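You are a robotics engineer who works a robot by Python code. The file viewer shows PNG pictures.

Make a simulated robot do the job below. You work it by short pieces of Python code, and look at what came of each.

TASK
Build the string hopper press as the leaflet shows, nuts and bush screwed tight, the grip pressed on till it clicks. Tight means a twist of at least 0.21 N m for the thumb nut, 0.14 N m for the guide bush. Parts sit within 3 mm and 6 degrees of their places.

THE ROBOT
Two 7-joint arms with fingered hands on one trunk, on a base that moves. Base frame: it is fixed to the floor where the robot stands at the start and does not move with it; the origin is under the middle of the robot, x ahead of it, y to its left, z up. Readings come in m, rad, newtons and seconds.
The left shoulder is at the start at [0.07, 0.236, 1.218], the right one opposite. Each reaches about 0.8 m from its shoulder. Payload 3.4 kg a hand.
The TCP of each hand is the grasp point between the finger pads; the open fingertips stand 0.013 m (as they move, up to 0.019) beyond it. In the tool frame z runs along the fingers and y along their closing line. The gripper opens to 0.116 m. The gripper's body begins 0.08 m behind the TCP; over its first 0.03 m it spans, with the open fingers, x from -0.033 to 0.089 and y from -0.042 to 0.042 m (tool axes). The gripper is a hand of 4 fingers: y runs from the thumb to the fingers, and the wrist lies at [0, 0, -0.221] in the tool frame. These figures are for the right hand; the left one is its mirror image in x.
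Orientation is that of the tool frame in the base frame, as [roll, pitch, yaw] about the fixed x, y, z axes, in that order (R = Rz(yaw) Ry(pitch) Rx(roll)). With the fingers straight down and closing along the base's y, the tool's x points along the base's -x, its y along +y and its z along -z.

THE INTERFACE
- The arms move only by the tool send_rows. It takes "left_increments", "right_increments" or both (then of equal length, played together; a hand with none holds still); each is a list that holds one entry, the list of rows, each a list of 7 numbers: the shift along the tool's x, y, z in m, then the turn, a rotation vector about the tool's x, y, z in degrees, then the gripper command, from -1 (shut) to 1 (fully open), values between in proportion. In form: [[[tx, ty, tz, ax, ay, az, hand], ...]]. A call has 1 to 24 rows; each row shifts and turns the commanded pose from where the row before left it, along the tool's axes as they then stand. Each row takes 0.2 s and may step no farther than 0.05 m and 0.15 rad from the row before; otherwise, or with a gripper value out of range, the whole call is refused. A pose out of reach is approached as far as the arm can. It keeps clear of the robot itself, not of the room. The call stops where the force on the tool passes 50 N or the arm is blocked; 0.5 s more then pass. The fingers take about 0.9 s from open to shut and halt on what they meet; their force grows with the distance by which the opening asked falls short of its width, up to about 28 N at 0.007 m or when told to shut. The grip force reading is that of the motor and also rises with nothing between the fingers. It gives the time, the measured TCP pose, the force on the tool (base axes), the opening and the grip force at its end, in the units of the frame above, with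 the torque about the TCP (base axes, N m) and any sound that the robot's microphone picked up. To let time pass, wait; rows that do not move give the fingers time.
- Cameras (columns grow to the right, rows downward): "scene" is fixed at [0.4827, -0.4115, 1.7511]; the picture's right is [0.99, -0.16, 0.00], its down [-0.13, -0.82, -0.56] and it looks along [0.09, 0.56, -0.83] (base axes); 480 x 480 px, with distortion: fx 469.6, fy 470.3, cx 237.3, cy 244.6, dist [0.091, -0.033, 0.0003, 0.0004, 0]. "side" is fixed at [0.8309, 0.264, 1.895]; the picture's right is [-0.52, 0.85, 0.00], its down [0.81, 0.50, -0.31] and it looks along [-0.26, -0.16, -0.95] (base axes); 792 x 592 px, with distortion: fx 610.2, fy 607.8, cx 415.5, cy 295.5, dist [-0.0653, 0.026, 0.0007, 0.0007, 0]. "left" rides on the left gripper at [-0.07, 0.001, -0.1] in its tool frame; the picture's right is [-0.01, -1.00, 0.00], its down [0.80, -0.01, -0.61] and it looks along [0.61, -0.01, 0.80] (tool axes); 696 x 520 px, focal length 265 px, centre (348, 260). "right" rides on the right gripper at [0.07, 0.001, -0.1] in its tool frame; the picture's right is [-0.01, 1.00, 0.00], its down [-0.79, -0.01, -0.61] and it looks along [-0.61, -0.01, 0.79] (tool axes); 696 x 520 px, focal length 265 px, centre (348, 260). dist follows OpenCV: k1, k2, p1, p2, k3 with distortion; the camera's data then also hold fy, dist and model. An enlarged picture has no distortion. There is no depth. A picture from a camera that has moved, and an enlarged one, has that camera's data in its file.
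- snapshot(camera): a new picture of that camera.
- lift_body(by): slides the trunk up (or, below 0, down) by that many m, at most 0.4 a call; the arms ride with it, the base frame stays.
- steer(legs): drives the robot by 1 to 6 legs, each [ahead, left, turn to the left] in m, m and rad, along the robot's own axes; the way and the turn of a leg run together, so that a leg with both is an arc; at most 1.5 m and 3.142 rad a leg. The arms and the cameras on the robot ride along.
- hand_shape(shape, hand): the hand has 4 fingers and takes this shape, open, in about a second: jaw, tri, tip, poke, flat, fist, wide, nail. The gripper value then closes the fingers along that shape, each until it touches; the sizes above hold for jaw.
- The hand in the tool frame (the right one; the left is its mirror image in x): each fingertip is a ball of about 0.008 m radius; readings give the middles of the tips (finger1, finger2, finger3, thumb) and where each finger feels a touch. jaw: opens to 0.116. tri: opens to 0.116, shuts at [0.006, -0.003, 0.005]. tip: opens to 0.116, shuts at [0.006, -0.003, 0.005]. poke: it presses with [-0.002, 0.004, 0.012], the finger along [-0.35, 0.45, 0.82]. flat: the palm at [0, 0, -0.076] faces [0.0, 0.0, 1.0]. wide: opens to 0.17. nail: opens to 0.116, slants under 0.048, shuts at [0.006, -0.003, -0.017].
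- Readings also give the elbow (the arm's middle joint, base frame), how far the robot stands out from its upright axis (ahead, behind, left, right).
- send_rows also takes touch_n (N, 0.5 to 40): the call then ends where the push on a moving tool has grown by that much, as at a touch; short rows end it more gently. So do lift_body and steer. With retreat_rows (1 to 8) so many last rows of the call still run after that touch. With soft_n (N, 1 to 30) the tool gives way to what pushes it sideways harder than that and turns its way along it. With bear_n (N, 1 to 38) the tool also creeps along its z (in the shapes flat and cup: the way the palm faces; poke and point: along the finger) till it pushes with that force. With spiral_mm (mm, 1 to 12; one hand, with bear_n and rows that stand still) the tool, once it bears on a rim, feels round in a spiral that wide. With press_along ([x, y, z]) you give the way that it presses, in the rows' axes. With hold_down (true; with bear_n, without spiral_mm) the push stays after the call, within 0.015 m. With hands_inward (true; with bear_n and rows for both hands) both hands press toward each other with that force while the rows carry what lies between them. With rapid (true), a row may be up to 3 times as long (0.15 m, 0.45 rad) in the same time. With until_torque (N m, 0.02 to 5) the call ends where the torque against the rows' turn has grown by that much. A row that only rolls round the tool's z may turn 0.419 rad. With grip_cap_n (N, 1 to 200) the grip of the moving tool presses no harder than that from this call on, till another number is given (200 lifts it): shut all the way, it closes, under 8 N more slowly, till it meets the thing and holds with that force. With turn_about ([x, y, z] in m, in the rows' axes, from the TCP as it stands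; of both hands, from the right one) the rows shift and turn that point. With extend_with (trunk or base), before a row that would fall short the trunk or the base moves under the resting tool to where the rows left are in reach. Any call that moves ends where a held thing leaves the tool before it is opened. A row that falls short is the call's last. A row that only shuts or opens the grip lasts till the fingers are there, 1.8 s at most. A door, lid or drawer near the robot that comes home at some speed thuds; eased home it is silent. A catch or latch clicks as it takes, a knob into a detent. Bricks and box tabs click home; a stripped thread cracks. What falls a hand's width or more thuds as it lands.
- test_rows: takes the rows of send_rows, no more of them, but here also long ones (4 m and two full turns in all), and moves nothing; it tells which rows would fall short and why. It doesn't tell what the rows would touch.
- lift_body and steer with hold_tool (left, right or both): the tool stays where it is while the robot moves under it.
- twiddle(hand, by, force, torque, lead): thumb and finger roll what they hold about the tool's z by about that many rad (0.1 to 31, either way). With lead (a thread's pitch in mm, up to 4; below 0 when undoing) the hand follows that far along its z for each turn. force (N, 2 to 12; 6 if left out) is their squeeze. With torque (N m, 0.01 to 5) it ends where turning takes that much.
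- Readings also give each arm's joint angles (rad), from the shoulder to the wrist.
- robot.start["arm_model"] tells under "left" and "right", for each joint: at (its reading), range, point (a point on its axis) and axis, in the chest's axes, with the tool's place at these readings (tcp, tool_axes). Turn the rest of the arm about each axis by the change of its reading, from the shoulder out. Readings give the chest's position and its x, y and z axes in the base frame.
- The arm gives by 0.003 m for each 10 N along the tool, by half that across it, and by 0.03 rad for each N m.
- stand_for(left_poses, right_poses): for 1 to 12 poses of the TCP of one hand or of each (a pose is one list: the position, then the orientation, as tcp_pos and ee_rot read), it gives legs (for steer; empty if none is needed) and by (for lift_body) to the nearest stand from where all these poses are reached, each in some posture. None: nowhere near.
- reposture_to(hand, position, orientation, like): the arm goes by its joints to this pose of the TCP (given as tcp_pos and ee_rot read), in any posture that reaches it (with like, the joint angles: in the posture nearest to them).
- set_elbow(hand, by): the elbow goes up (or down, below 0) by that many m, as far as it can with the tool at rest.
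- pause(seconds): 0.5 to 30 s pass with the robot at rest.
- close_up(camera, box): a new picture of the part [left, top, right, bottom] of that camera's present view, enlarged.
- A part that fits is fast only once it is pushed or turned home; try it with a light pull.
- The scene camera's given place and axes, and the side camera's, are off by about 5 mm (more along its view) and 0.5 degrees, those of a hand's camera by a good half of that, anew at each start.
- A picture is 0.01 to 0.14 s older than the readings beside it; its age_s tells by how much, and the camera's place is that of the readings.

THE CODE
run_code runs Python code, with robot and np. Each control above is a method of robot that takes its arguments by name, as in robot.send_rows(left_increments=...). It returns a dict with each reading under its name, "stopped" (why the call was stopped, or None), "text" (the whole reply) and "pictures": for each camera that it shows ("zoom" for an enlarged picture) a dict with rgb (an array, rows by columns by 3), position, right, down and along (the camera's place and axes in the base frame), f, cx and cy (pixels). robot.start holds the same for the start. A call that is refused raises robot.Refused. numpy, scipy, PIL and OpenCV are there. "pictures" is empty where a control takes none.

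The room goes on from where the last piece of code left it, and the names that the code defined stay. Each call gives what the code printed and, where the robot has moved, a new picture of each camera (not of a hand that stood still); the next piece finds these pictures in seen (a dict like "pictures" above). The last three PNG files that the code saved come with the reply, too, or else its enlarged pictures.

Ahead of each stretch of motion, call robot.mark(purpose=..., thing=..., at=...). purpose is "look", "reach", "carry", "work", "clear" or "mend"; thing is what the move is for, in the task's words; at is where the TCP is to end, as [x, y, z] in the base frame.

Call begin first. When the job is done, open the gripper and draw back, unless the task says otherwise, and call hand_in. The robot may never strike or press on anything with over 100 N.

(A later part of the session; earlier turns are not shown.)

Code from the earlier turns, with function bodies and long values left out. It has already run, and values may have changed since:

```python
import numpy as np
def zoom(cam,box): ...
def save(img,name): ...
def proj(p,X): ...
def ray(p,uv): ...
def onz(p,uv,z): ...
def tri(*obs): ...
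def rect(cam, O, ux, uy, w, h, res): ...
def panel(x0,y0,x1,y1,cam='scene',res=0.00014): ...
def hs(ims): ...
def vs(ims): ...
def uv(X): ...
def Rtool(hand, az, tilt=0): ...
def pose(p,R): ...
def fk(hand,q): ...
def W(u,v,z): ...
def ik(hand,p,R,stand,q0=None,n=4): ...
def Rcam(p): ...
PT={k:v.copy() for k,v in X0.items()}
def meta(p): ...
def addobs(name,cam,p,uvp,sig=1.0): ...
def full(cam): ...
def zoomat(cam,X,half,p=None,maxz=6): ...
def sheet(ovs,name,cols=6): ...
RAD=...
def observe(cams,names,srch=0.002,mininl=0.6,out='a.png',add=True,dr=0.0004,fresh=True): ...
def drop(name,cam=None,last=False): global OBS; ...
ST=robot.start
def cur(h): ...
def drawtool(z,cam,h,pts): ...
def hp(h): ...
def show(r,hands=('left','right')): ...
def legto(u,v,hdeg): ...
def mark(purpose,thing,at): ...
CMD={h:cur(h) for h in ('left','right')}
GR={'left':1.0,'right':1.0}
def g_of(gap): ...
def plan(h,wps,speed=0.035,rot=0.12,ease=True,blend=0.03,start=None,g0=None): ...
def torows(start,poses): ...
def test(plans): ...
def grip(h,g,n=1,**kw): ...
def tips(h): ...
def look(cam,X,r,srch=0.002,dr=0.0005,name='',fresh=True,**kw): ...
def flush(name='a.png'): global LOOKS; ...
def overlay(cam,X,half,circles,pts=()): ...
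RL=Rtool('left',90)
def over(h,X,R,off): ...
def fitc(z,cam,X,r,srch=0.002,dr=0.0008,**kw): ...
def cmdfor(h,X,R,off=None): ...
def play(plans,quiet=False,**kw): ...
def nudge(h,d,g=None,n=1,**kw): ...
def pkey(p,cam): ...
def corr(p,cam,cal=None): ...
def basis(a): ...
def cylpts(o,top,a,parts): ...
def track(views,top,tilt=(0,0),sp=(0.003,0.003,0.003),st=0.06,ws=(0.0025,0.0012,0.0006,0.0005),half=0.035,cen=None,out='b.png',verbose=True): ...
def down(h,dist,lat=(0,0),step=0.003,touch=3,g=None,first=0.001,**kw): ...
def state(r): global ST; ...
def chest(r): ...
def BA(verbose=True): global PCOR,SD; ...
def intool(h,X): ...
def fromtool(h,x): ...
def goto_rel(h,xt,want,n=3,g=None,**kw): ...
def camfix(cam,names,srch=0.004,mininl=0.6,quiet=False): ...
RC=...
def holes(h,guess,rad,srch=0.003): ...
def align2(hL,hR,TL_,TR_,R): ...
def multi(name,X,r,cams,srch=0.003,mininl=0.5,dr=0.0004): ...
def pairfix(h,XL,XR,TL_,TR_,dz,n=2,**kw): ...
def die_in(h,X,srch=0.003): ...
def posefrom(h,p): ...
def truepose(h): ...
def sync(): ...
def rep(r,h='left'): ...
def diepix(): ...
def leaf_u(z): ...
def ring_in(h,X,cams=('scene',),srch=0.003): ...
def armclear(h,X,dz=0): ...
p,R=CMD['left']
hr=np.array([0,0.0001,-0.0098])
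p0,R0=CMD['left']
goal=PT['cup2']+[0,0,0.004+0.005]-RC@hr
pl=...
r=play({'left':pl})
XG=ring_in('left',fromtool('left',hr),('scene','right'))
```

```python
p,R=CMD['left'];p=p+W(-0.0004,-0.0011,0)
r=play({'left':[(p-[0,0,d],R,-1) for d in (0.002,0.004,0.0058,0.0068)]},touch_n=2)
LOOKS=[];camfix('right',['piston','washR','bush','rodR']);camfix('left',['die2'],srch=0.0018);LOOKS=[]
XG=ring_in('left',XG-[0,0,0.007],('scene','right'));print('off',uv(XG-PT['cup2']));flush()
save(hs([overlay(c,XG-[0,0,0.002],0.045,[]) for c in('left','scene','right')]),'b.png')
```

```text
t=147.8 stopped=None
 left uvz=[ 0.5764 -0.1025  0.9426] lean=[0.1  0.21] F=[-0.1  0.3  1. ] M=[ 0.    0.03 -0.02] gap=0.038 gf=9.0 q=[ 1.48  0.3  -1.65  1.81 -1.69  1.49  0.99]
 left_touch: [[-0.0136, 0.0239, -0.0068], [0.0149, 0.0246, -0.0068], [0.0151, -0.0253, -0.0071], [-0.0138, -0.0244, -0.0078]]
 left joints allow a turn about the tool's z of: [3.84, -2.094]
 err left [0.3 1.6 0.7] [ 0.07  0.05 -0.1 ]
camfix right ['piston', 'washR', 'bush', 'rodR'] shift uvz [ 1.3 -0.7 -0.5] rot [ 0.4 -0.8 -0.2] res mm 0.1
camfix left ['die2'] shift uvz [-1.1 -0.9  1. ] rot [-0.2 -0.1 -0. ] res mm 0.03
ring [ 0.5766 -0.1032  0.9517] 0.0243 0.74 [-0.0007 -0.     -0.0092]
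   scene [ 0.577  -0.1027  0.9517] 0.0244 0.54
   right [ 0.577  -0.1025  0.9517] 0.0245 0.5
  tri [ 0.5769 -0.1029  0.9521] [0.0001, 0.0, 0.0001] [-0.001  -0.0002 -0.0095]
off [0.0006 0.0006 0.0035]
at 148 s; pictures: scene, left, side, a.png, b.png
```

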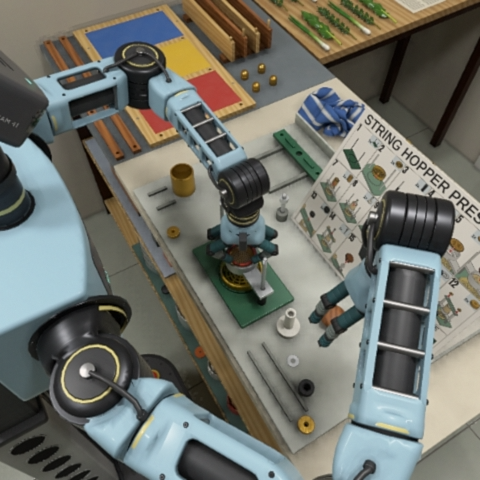

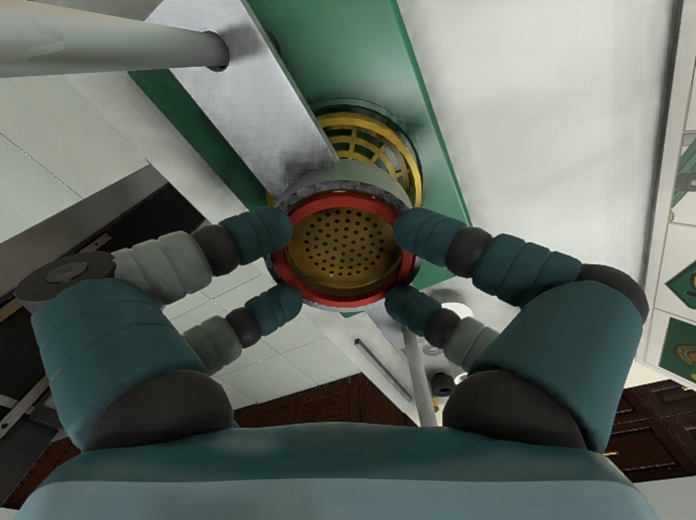

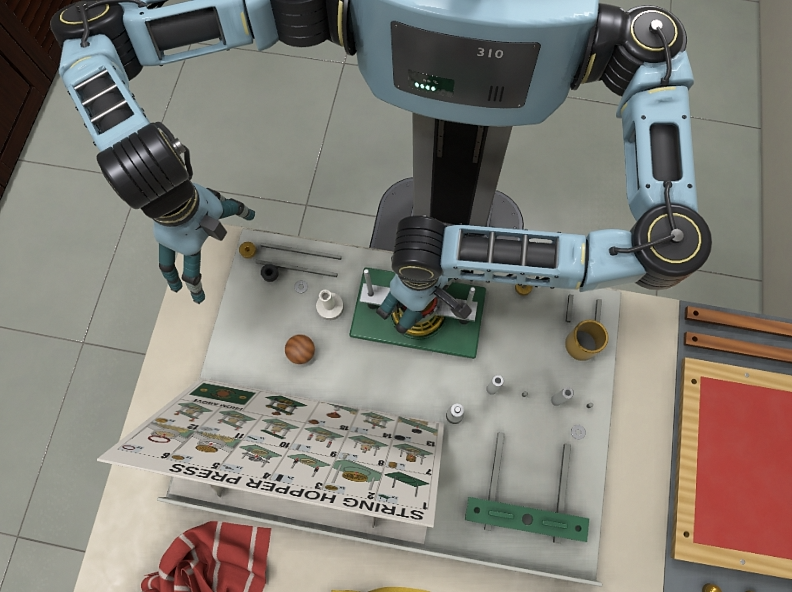

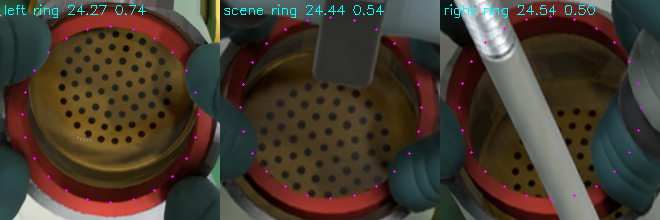

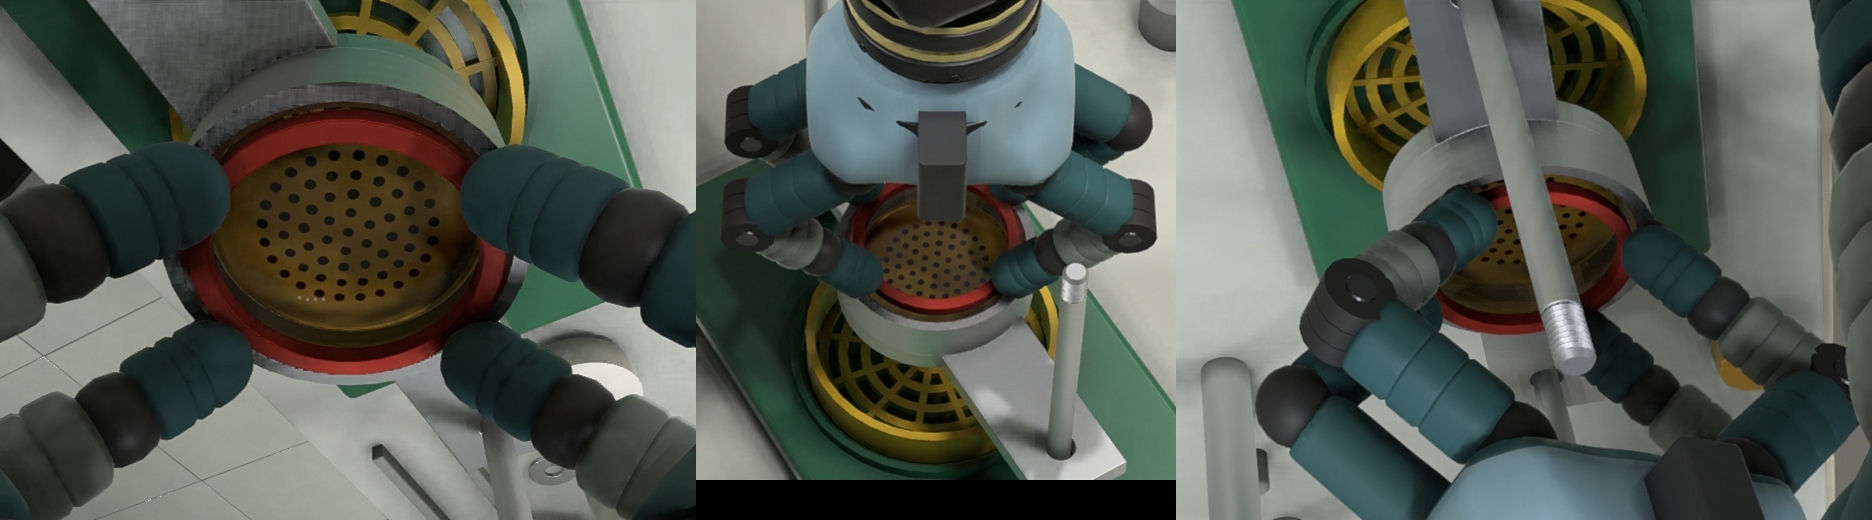

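```python
mark('clear','red ring',np.r_[CMD['left'][0][:2],1.06])
r=grip('left',g_of(0.048));rep(r)
p=CMD['left'][0]
r=play({'left':plan('left',[(p+[0,0,0.04],RC,g_of(0.06))],speed=0.02)},quiet=True)
LOOKS=[];camfix('left',['die2','cup2'],srch=0.0018);LOOKS=[]
XG=ring_in('left',PT['die2']+[0,0,0.004],('scene','right'));print('off',uv(XG-PT['cup2']));flush()
save(hs([overlay(c,PT['cup2'],0.045,[]) for c in('left','scene','right')]),'b.png')
```

```text
t=149.0 stopped=None
 left uvz=[ 0.5763 -0.1036  0.9437] lean=[0.04 0.11] F=[0.2 0.6 7.8] M=[-0.03  0.01 -0.02] gap=0.0478 gf=0.0 q=[ 1.48  0.3  -1.65  1.81 -1.68  1.49  0.99]
 left_mean force: [-0.17, 0.17, 4.43]
 left_touch: [[-0.017, 0.0265, -0.0044], [0.0201, 0.0283, -0.0035], [0.0166, -0.0268, -0.0039], [-0.0151, -0.0272, -0.0039]]
 right_mean force: [0.17, -0.01, -0.12]
 left joints allow a turn about the tool's z of: [3.84, -2.094]
 err left [-1.2 -0.8  2.1] [-0.06  0.05 -0.02]
  tips [[-19.3, 27.6, -13.0], [19.1, 27.6, -13.0], [19.3, -28.3, -13.6], [-19.2, -27.5, -13.6]]
camfix left ['die2', 'cup2'] shift uvz [ 0.6 -0.9  0.1] rot [-0.2  0.2  0. ] res mm 0.28
ring [ 0.5772 -0.1027  0.9423] 0.0243 0.92 [-0.0007 -0.0013  0.0391]
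   scene [ 0.577  -0.1033  0.9423] 0.0243 0.91
   right [ 0.5756 -0.1018  0.9423] 0.0244 0.58
  tri [ 0.5766 -0.1029  0.9425] [0.0007, 0.0006, 0.0011] [-0.0002 -0.0009  0.0388]
off [ 0.0003  0.0005 -0.0061]
at 150 s; pictures: scene, left, side, a.png, b.png
```

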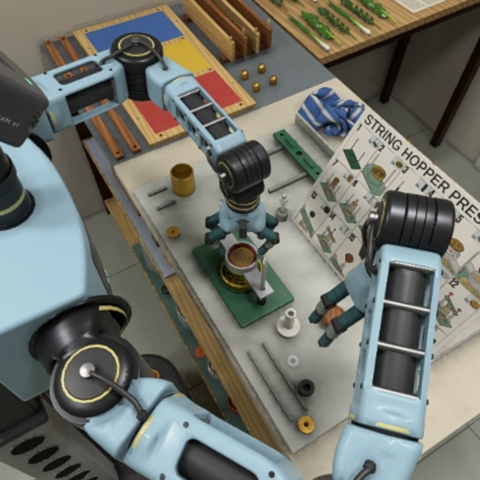

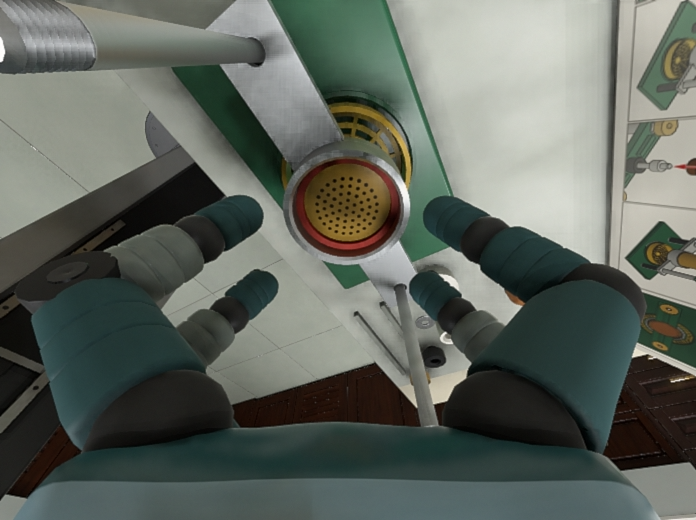

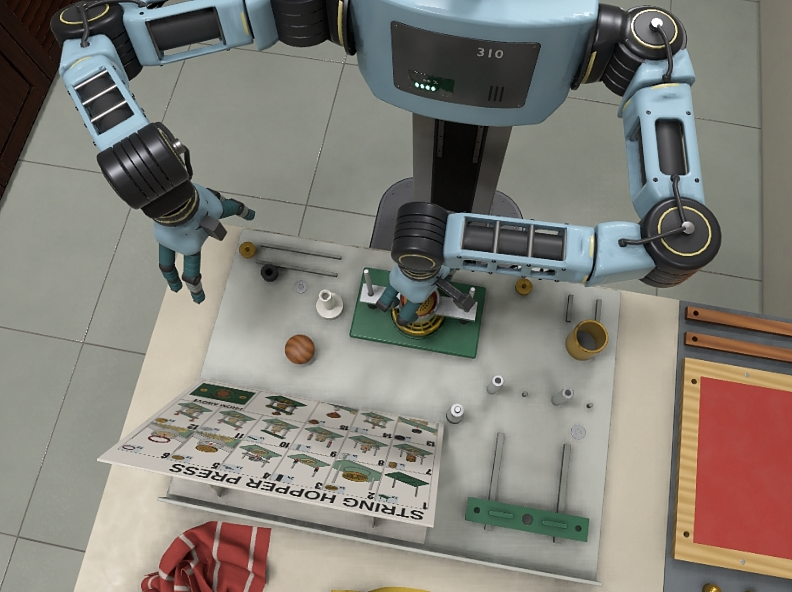

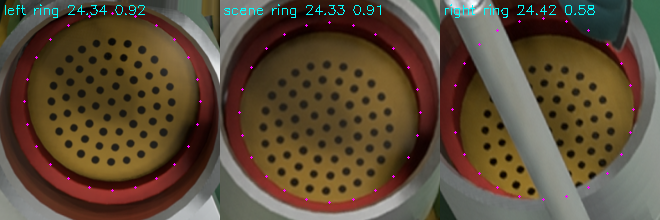

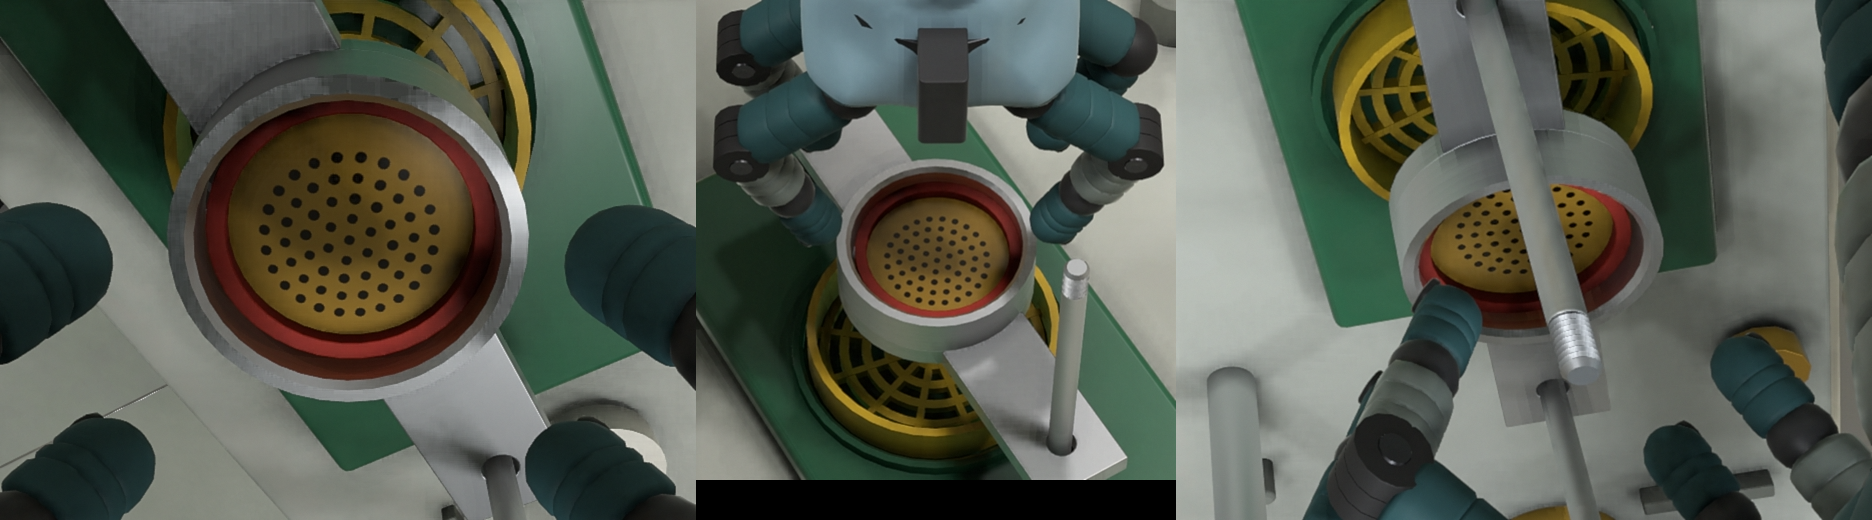

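```python
PT['ring2']=XG.copy()
t=PT['barrel']-[0,0,0.010];mark('reach','barrel',t)
r=state(robot.hand_shape(shape='jaw',hand='left'));sync();GR['left']=1.0
p=CMD['left'][0]
pl=plan('left',[(np.r_[p[:2],1.075],RC,g_of(0.10)),(np.r_[t[:2],1.075]-W(0,0.04,0),None,g_of(0.068)),(t+[0,0,0.09],),(t+[0,0,0.035],)],blend=0.025)
r=play({'left':pl},grip_cap_n=15)
LOOKS=[];camfix('left',['barrel','nutL','grey1','grey2','washL','spindle']);xt=intool('left',PT['barrel']);print(xt)
goto_rel('left',xt*[0.8,0.8,1],[0,0,-0.010],n=4)
camfix('left',['barrel','nutL','grey1','grey2','washL','spindle']);print(intool('left',PT['barrel']));flush()
```

```text
t=155.5 stopped=None
 left uvz=[0.5809 0.184  0.9524] lean=[0.09 0.08] F=[-0.4 -0.   0.2] M=[-0.    0.05  0.  ] gap=0.0677 gf=0.0 q=[ 1.42  1.28 -1.56  2.16 -1.68  1.48  0.36]
 left joints allow a turn about the tool's z of: [3.316, -2.618]
 err left [-0.2 -0.2  2.7] [ 0.08 -0.09 -0.33]
camfix left ['barrel', 'grey1', 'grey2'] shift uvz [-0.4 -0.4 -0.4] rot [-0.  -0.4 -0.1] res mm 0.09
[-0.0014  0.0002  0.0285]
t=156.7 stopped=None
 left uvz=[0.5835 0.1833 0.9112] lean=[-0.08  0.05] F=[ 1.1 -0.3  0.1] M=[-0.02  0.02  0.01] gap=0.0677 gf=0.0 q=[ 1.34  1.26 -1.6   2.12 -1.77  1.4   0.36]
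 left joints allow a turn about the tool's z of: [3.316, -2.618]
 err left [ 2.1 -1.  -3.9] [-0.01  0.09 -0.09]
camfix left ['barrel'] shift uvz [-0.8 -0.4  0.6] rot [-0.2 -0.1 -0. ] res mm 0.03
[-0.0009  0.0017 -0.0115]
at 157 s; pictures: scene, left, side, a.png
```

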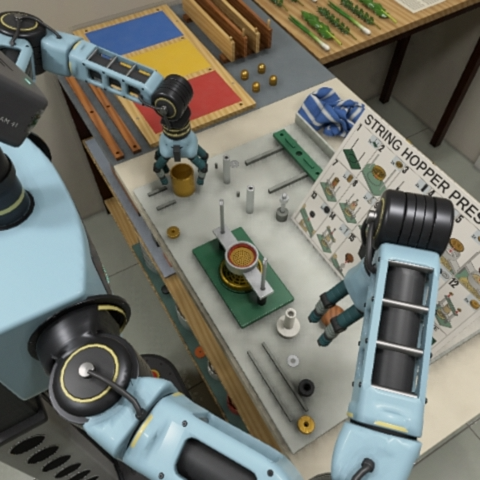

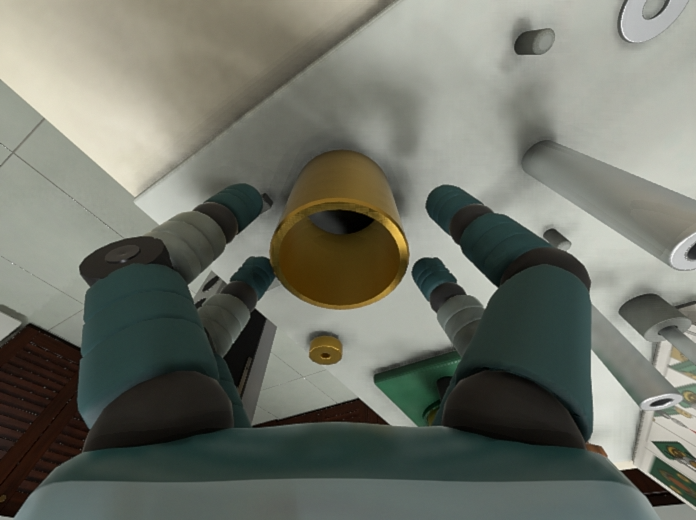

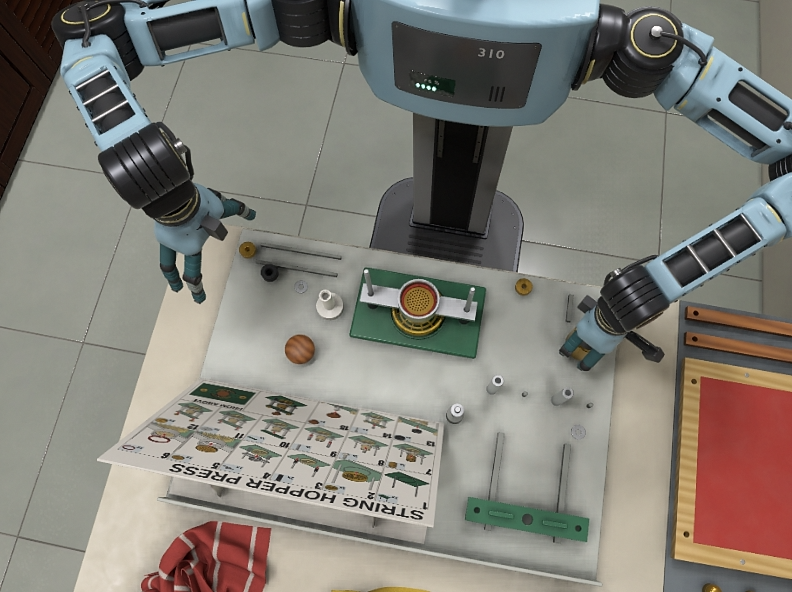

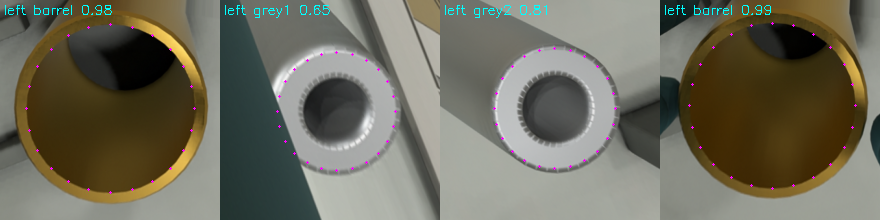

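```python
p,R=CMD['left'];p=p+R@[-0.0005,0.0012,0]
r=play({'left':[(p,R,g_of(0.058)),(p,R,-1),(p,R,-1),(p,R,-1)]},grip_cap_n=22)
print(uv(PT['barrel']))
LB=PT['barrel'][2]-0.862
bb=[('c',0.0246,0,'all'),('c',0.0283,LB-0.001,(-60,60)),('s',0.0283,0.03,LB-0.003,(-1,1))]
full('left');top,a=track({'left':bb},PT['barrel'],cen=PT['barrel']-[0,0,0.025],half=0.05,out='a.png');hb=intool('left',top);hbot=intool('left',top-a*LB);print(hb,hbot)
p0,R0=CMD['left'];goal=PT['cup2']+[0,0,0.006]-RC@hbot
mark('carry','barrel',goal-[0,0,0.012])
pl=plan('left',[(np.r_[p0[:2],1.02],RC),(np.r_[p0[:2],1.11]-W(0,0.09,0),),(np.r_[goal[:2],1.11],),(goal+[0,0,0.03],),(goal,)],blend=0.03,speed=0.024)
r=play({'left':pl})
LOOKS=[];camfix('right',['piston','washR','bush','rodR']);camfix('left',['rodL','rodR','piston','washR'])
g0=fromtool('left',hb)
top,a=track({'left':bb,'right':[('c',0.0283,LB-0.001,(-60,60)),('s',0.0283,0.03,LB-0.003,(-1,1))],'scene':[('c',0.0283,LB-0.001,(-60,60)),('s',0.0283,0.035,LB-0.003,(-1,1))]},g0,cen=g0-[0,0,0.03],half=0.055);print(intool('left',top),'off',uv(top-a*LB-PT['cup2']))
```

```text
t=158.5 stopped=None
 left uvz=[0.5831 0.1856 0.9127] lean=[-0.08  0.05] F=[-1.4  0.   0.6] M=[-0.02  0.05 -0.02] gap=0.0395 gf=15.4 q=[ 1.34  1.26 -1.6   2.12 -1.76  1.4   0.35]
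 left_mean force: [-0.3, -0.47, -0.3]
 left_touch: [[-0.0163, 0.0228, 0.004], [0.0156, 0.0253, 0.0039], [0.016, -0.0244, 0.0039], [-0.0161, -0.0217, 0.0041]]
 right_mean force: [0.22, -0.18, -0.18]
 left joints allow a turn about the tool's z of: [3.316, -2.618]
 err left [0.9 1.5 0.2] [-0.05  0.07 -0.16]
[0.5811 0.1842 0.9247]
track top [0.5816 0.1848 0.9244] tilt deg [ 0.07 -0.31] inl 0.89
[ 0.001   0.0007 -0.0108] [0.0007 0.0009 0.0518]
t=164.7 stopped=None
 left uvz=[ 0.577  -0.1015  1.0072] lean=[ 0.07 -0.17] F=[-0.  -0.3 -2.7] M=[ 0.01 -0.    0.03] gap=0.0393 gf=21.8 q=[ 1.59  0.31 -1.56  1.83 -1.55  1.58  1.  ]
 left_touch: [[-0.0155, 0.0234, 0.0039], [0.0163, 0.0232, 0.0035], [0.0161, -0.0242, 0.0044], [-0.016, -0.0216, 0.0038]]
 left joints allow a turn about the tool's z of: [3.84, -1.92]
 err left [-0.5  1.7  0.8] [-0.17 -0.07  0.24]
camfix right ['piston', 'washR', 'bush', 'rodR'] shift uvz [ 1.7  0.3 -0.4] rot [-0.2 -0.6  0.5] res mm 0.11
camfix left ['rodL', 'rodR'] shift uvz [-0.1 -0.1 -0.3] rot [ 0.3  0.2 -0.5] res mm 0.05
track top [ 0.5774 -0.1041  1.0196] tilt deg [-0.57 -0.57] inl 0.69
[ 0.0008  0.0004 -0.0114] off [0.0017 0.     0.0083]
at 165 s; pictures: scene, left, side, a.png, b.png
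```

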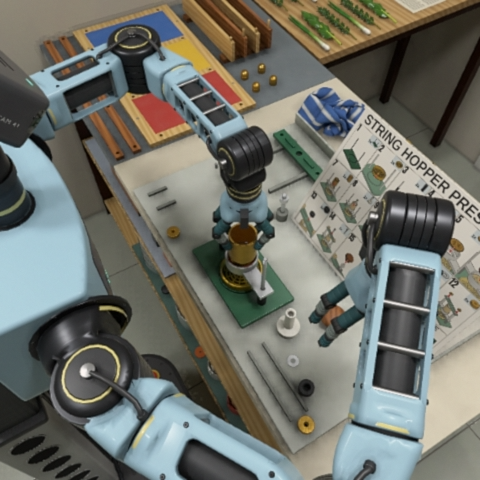

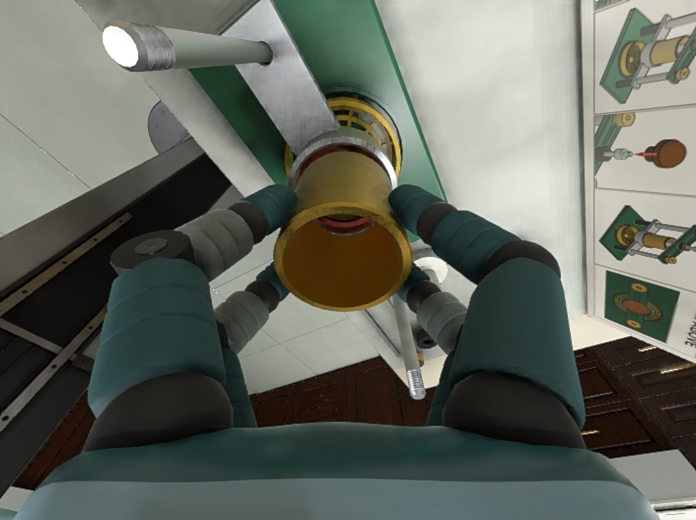

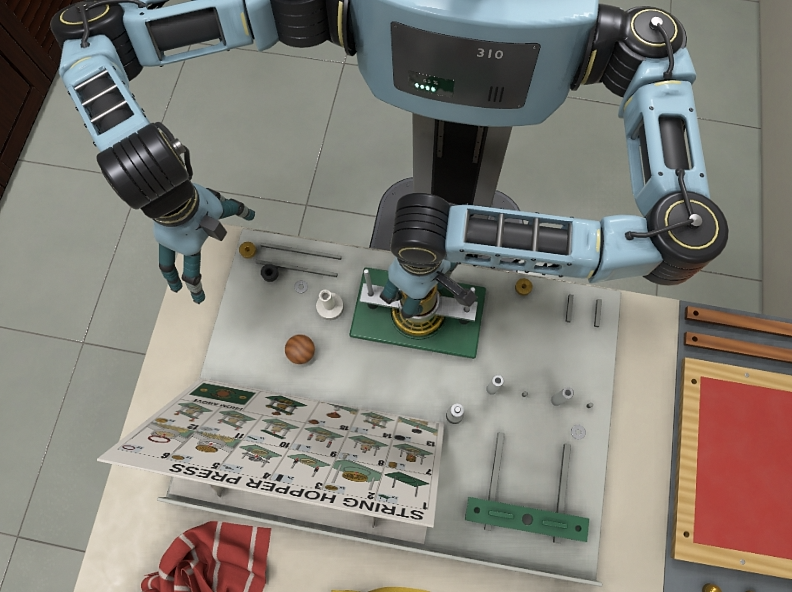

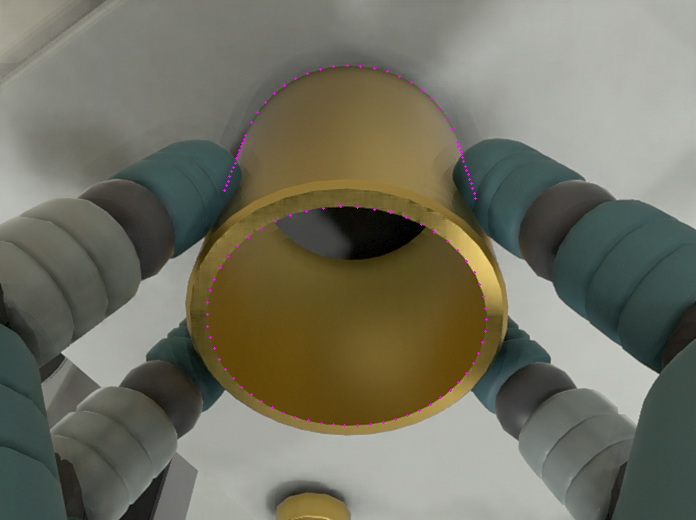

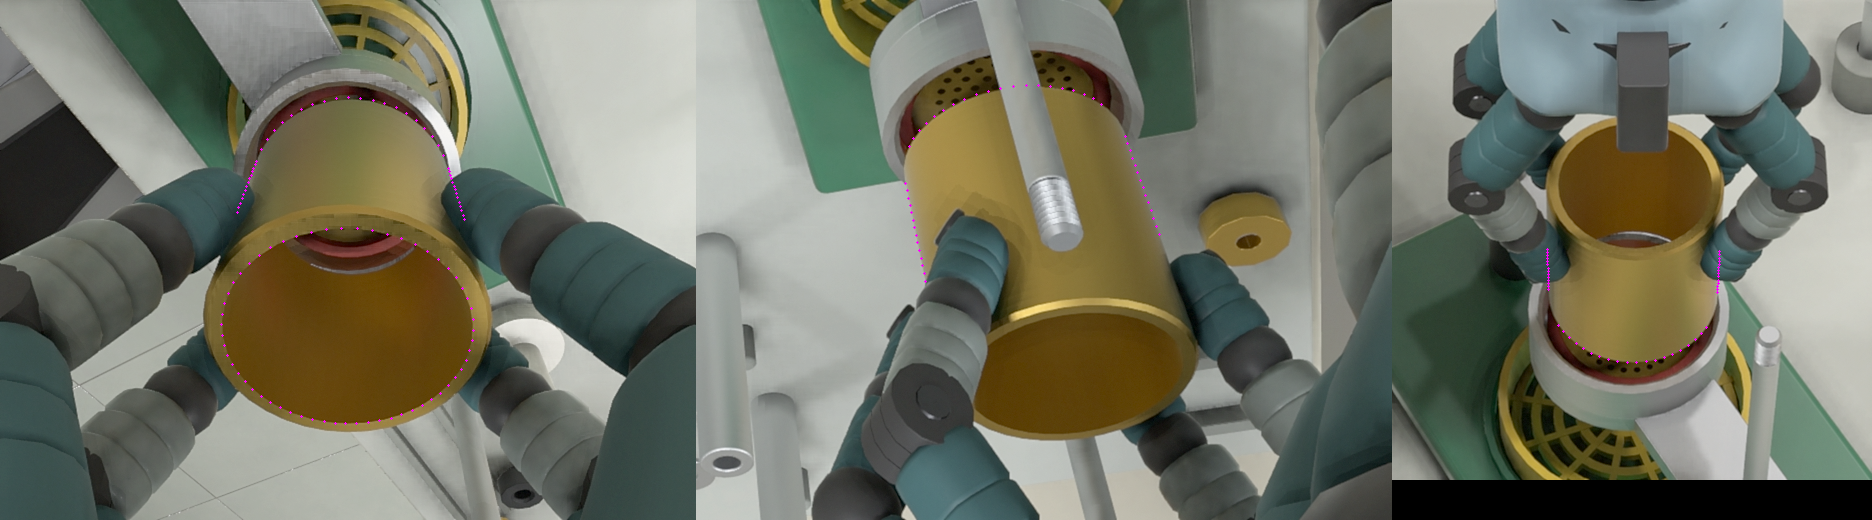

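```python
zb=CMD['left'][0][2]
r=down('left',0.019,lat=(-0.0012,0),touch=5,step=0.003,soft_n=2.5)
LOOKS=[];camfix('right',['piston','washR','bush','rodR']);camfix('left',['rodL','rodR','piston','washR'])
g0=fromtool('left',hb)
top,a=track({'left':[('c',0.0246,0,'all'),('s',0.0283,0.03,LB-0.01,(-1,1))],'right':[('c',0.0246,0,'all'),('s',0.0283,0.03,LB-0.01,(-1,1))],'scene':[('c',0.0246,0,'all'),('s',0.0283,0.035,LB-0.01,(-1,1))]},g0,cen=g0-[0,0,0.03],half=0.055);print(intool('left',top),'off',uv(top-a*LB-PT['cup2']))
```

```text
t=166.9 stopped=stopped in row 7 (left hand): the force on the tool changed by as much as was asked; the commanded pose now lies on the row's line, as far along as the tool got
 left uvz=[ 0.5765 -0.1028  0.9909] lean=[-0.03 -0.12] F=[ 0.1 -0.4 -2.8] M=[0.04 0.05 0.01] gap=0.0393 gf=21.7 q=[ 1.56  0.31 -1.58  1.83 -1.58  1.56  1.  ]
 left_touch: [[-0.0158, 0.0233, 0.0044], [0.0167, 0.0236, 0.0034], [0.0162, -0.0234, 0.0042], [-0.0173, -0.0224, 0.0031]]
 left joints allow a turn about the tool's z of: [3.84, -1.92]
 stopped in row 7 (left hand): the force on the tool changed by as much as was asked; the commanded pose now lies on the row's line, as far along as the tool got
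 err left [-0.6  0.7  1.4] [ 0.11  0.1  -0.05]
camfix right ['piston', 'washR', 'bush', 'rodR'] shift uvz [ 1.5  0.3 -0.5] rot [-0.2 -0.6  0.4] res mm 0.1
camfix left ['rodL'] shift uvz [-0.6 -0.1  0.4] rot [-0.  -0.  -0.1] res mm 0.02
track top [ 0.5765 -0.1035  1.0032] tilt deg [-0.16  0.08] inl 0.57
[ 0.     -0.0001 -0.0118] off [ 0.0004 -0.0001 -0.008 ]
at 167 s; pictures: scene, left, side, b.png
```

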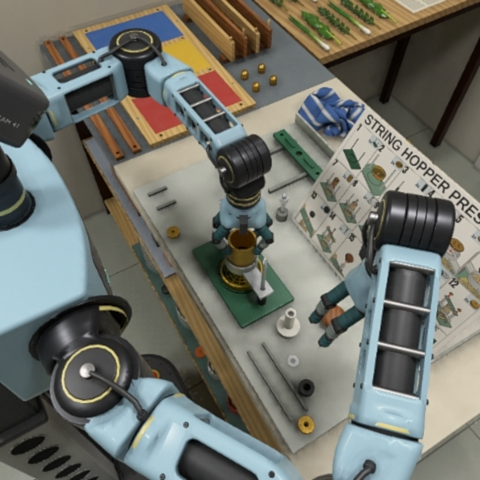

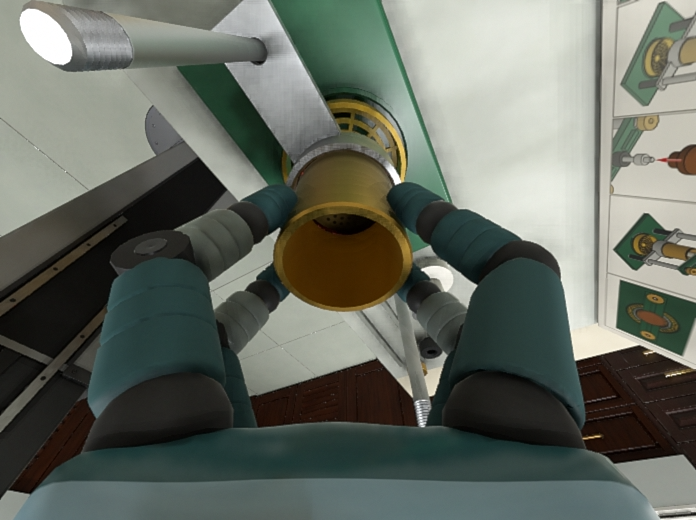

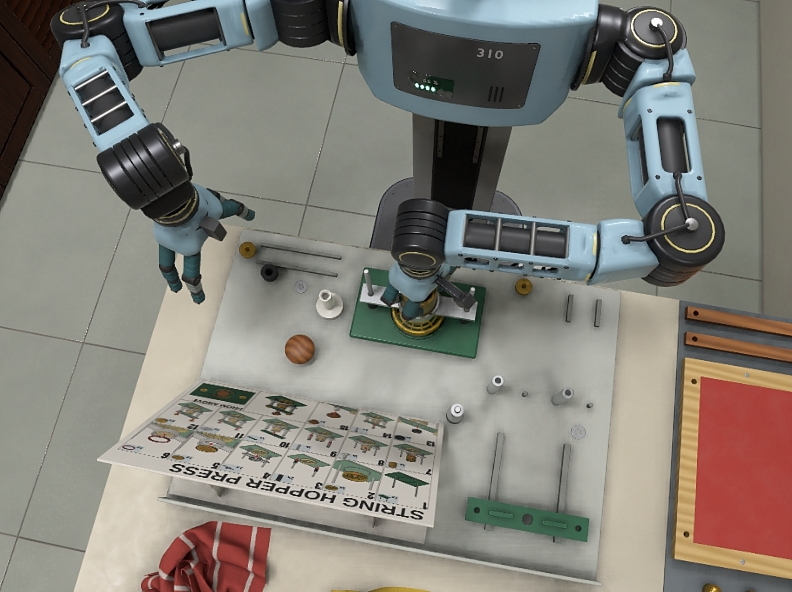

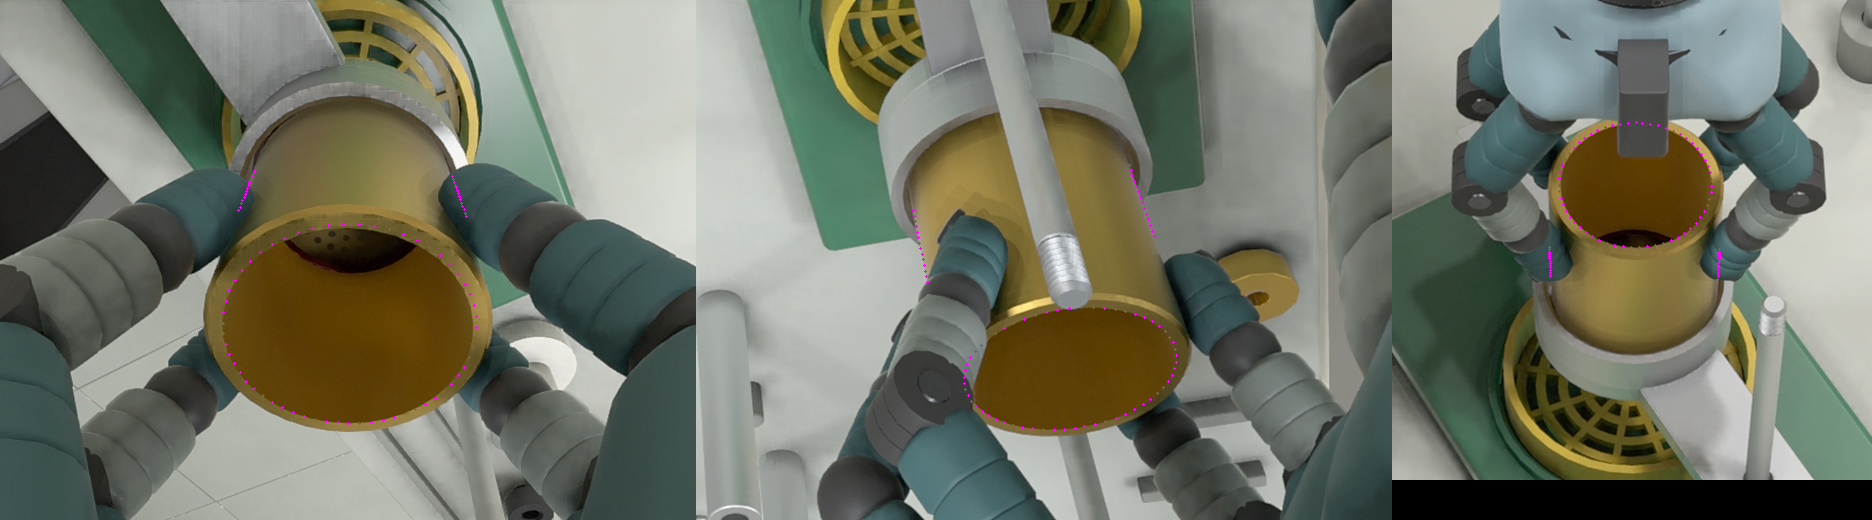

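```python
RAD['barrel2']=RAD.pop('barrel');PT['barrel2']=top.copy();RAD.pop('die2',None)
park=W(0.685,0.133,1.085)
mark('clear','barrel',park)
grip('left',g_of(0.062),quiet=True)
p=CMD['left'][0]
r=play({'left':plan('left',[(np.r_[p[:2],1.085],RC),(park,RL,g_of(0.07))],blend=0.02)})
observe(['side','scene'],['barrel2','rodL','rodR'],out=None)
observe(['left'],['grey1','grey2','spindle','barrel2','rodL','rodR','washL','nutL'],out='a.png',srch=0.003)
RPk=Rtool('right',-195)
t=cmdfor('right',PT['piston']-[0,0,0.005],RPk);mark('reach','piston',t)
p=CMD['right'][0]
pl=plan('right',[(t+W(0,-0.02,0.13),RPk,g_of(0.036)),(t+[0,0,0.09],),(t+[0,0,0.022],)],rot=0.14)
test({'right':pl});r=play({'right':pl},grip_cap_n=12)
observe(['right'],['piston','washR','bush','nutR'],out='b.png',srch=0.003)
BA();print(intool('right',PT['piston']),uv(PT['barrel2']),uv(PT['rodL']),uv(PT['rodR']))
```

```text
t=171.3 stopped=None
 left uvz=[0.6856 0.1366 1.0848] lean=[-0.15 -0.11] F=[ 0.8  0.1 -0.1] M=[ 0.05 -0.03 -0.01] gap=0.0684 gf=0.0 q=[ 1.66  0.86 -1.43  1.66 -1.48  1.78  0.81]
 left joints allow a turn about the tool's z of: [3.665, -2.094]
 err left [ 0.6  3.6 -0.2] [-0.11  0.15 -0.25]
side barrel2 [ 0.01 -0.4 ] 24.41 1.0 
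side rodL [0.05 0.02] 2.98 1.0 
side rodR [0.01 0.02] 2.98 1.0 
scene barrel2 [ 0.32 -0.14] 24.3 1.0 
scene rodL [ 0.11 -0.01] 2.96 0.82 
scene rodR [-0.04 -0.05] 2.96 1.0 
left grey1 [-0.25 -0.12] 8.49 0.8 
left grey2 [-0.31 -0.02] 8.59 0.73 
left spindle [-0.37 -0.41] 4.01 1.0 
left barrel2 [-0.95 -1.44] 24.44 0.99 
left rodL [-0.73 -0.32] 3.04 0.83 
left rodR [-1.06 -1.04] 3.06 0.78 
left washL [-0.13 -0.03] 11.83 0.99 
left nutL [-0.5   0.15] 14.42 0.56 SKIP
right (17 rows): every row is in reach
right fingertips at the last pose, as now bent (base frame): [[0.641, 0.04, 0.953], [0.679, 0.044, 0.953], [0.693, -0.087, 0.953], [0.656, -0.091, 0.953]]
t=175.9 stopped=None
 right uvz=[ 0.6142 -0.261   0.9551] lean=[-0.01 -0.03] F=[-0.3 -0.6 -0.5] M=[-0.02  0.01  0.02] gap=0.0352 gf=0.0 q=[ 1.42  0.88 -1.53  2.   -1.7   1.54  2.95]
 right joints allow a turn about the tool's z of: [0.0, -5.934]
 err right [ 1.4  0.6 -1.5] [-0.03  0.01 -0.16]
right piston [-0.52 -0.02] 9.93 0.94 
right washR [-0.42  0.11] 11.79 0.95 
right bush [-0.61  0.51] 14.37 0.39 SKIP
right nutR [-0.29  1.3 ] 14.3 0.43 SKIP
scene [-2.8 -4.3  8.1  4.1  0.8 -3.8] +- [1.3 1.2 1.4 1.1 1.3 1.2]
side [-0.6  1.9  5.5  0.7  0.4 -4.2] +- [1.3 1.5 1.3 1.5 1.3 1.1]
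left [ 2.3 -0.8  5.7 -2.  -1.6 -0.2] +- [0.5 0.5 0.7 1.1 1.2 1.2]
right [-1.7 -0.6  1.5  1.  -4.6 -2. ] +- [0.6 0.6 0.7 1.3 1.4 1.3]
rms 0.24 bad []
[ 0.0205 -0.0002  0.0202] [ 0.5765 -0.1038  1.0036] [ 0.5758 -0.0233  1.039 ] [ 0.5766 -0.1831  1.039 ]
at 176 s; pictures: scene, right, left, side, a.png, b.png
```

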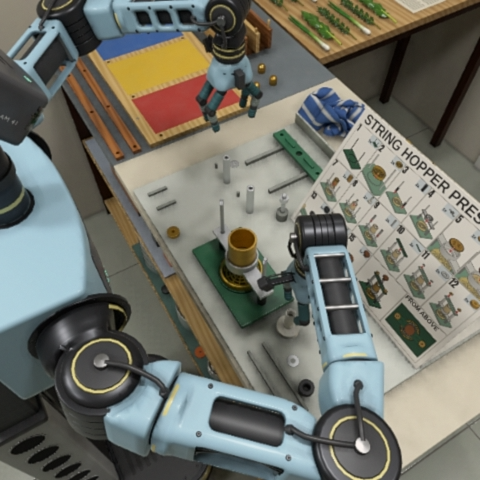

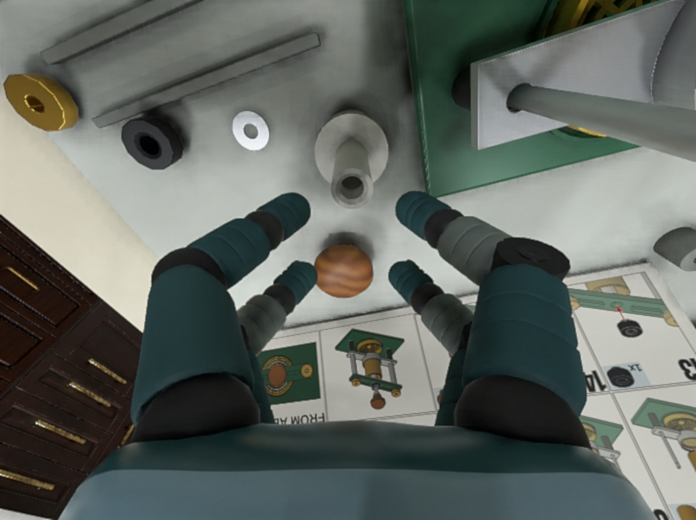

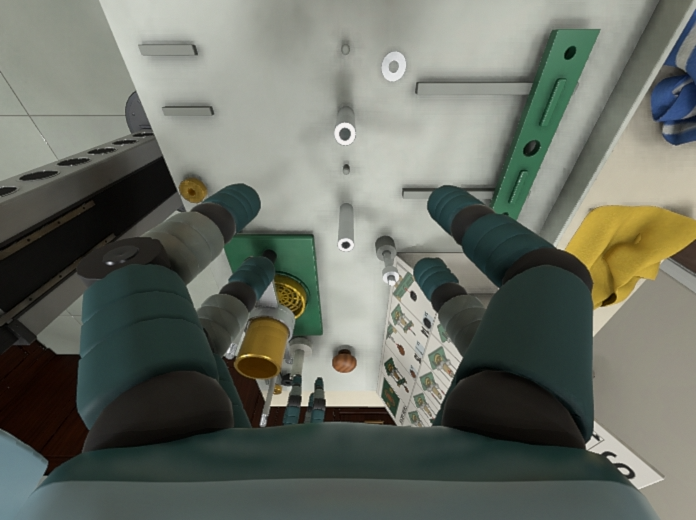

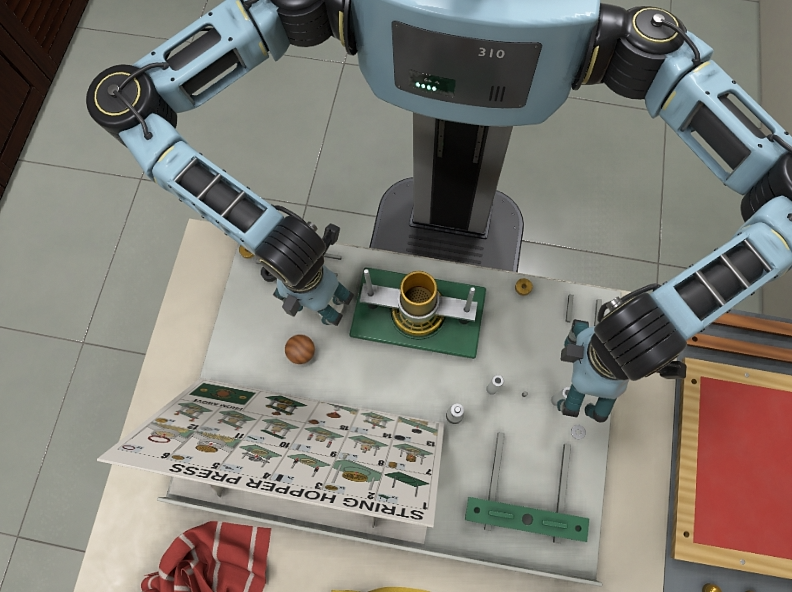

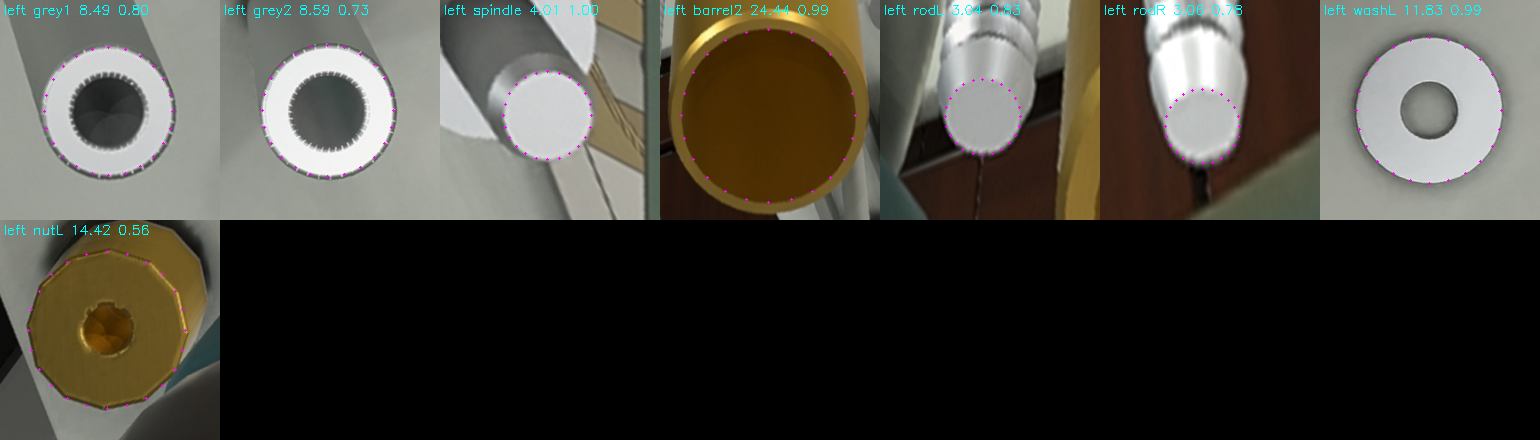

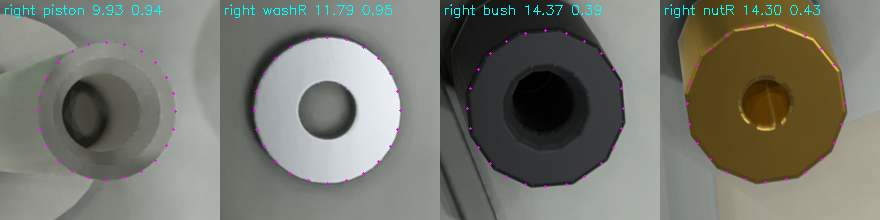

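```python
goto_rel('right',intool('right',PT['piston']),[0.0193,0,-0.001],n=3,g=g_of(0.032))
LOOKS=[];camfix('right',['piston','washR']);xt=intool('right',PT['piston']);print(xt)
```

```text
t=176.9 stopped=None
 right uvz=[ 0.6119 -0.2632  0.9359] lean=[-0.02 -0.09] F=[-0.7 -0.5  0.3] M=[0.03 0.03 0.  ] gap=0.032 gf=0.0 q=[ 1.4   0.89 -1.58  2.   -1.73  1.49  2.95]
 right joints allow a turn about the tool's z of: [0.0, -5.934]
 err right [-0.8 -1.6  2.5] [-0.11 -0.04  0.  ]
camfix right ['piston', 'washR'] shift uvz [ 0.7  0.6 -0.6] rot [-0.   0.4  0.3] res mm 0.08
[0.0188 0.0013 0.0013]
at 177 s; pictures: scene, right, side, 1000_zoom.png, 1001_zoom.png
```

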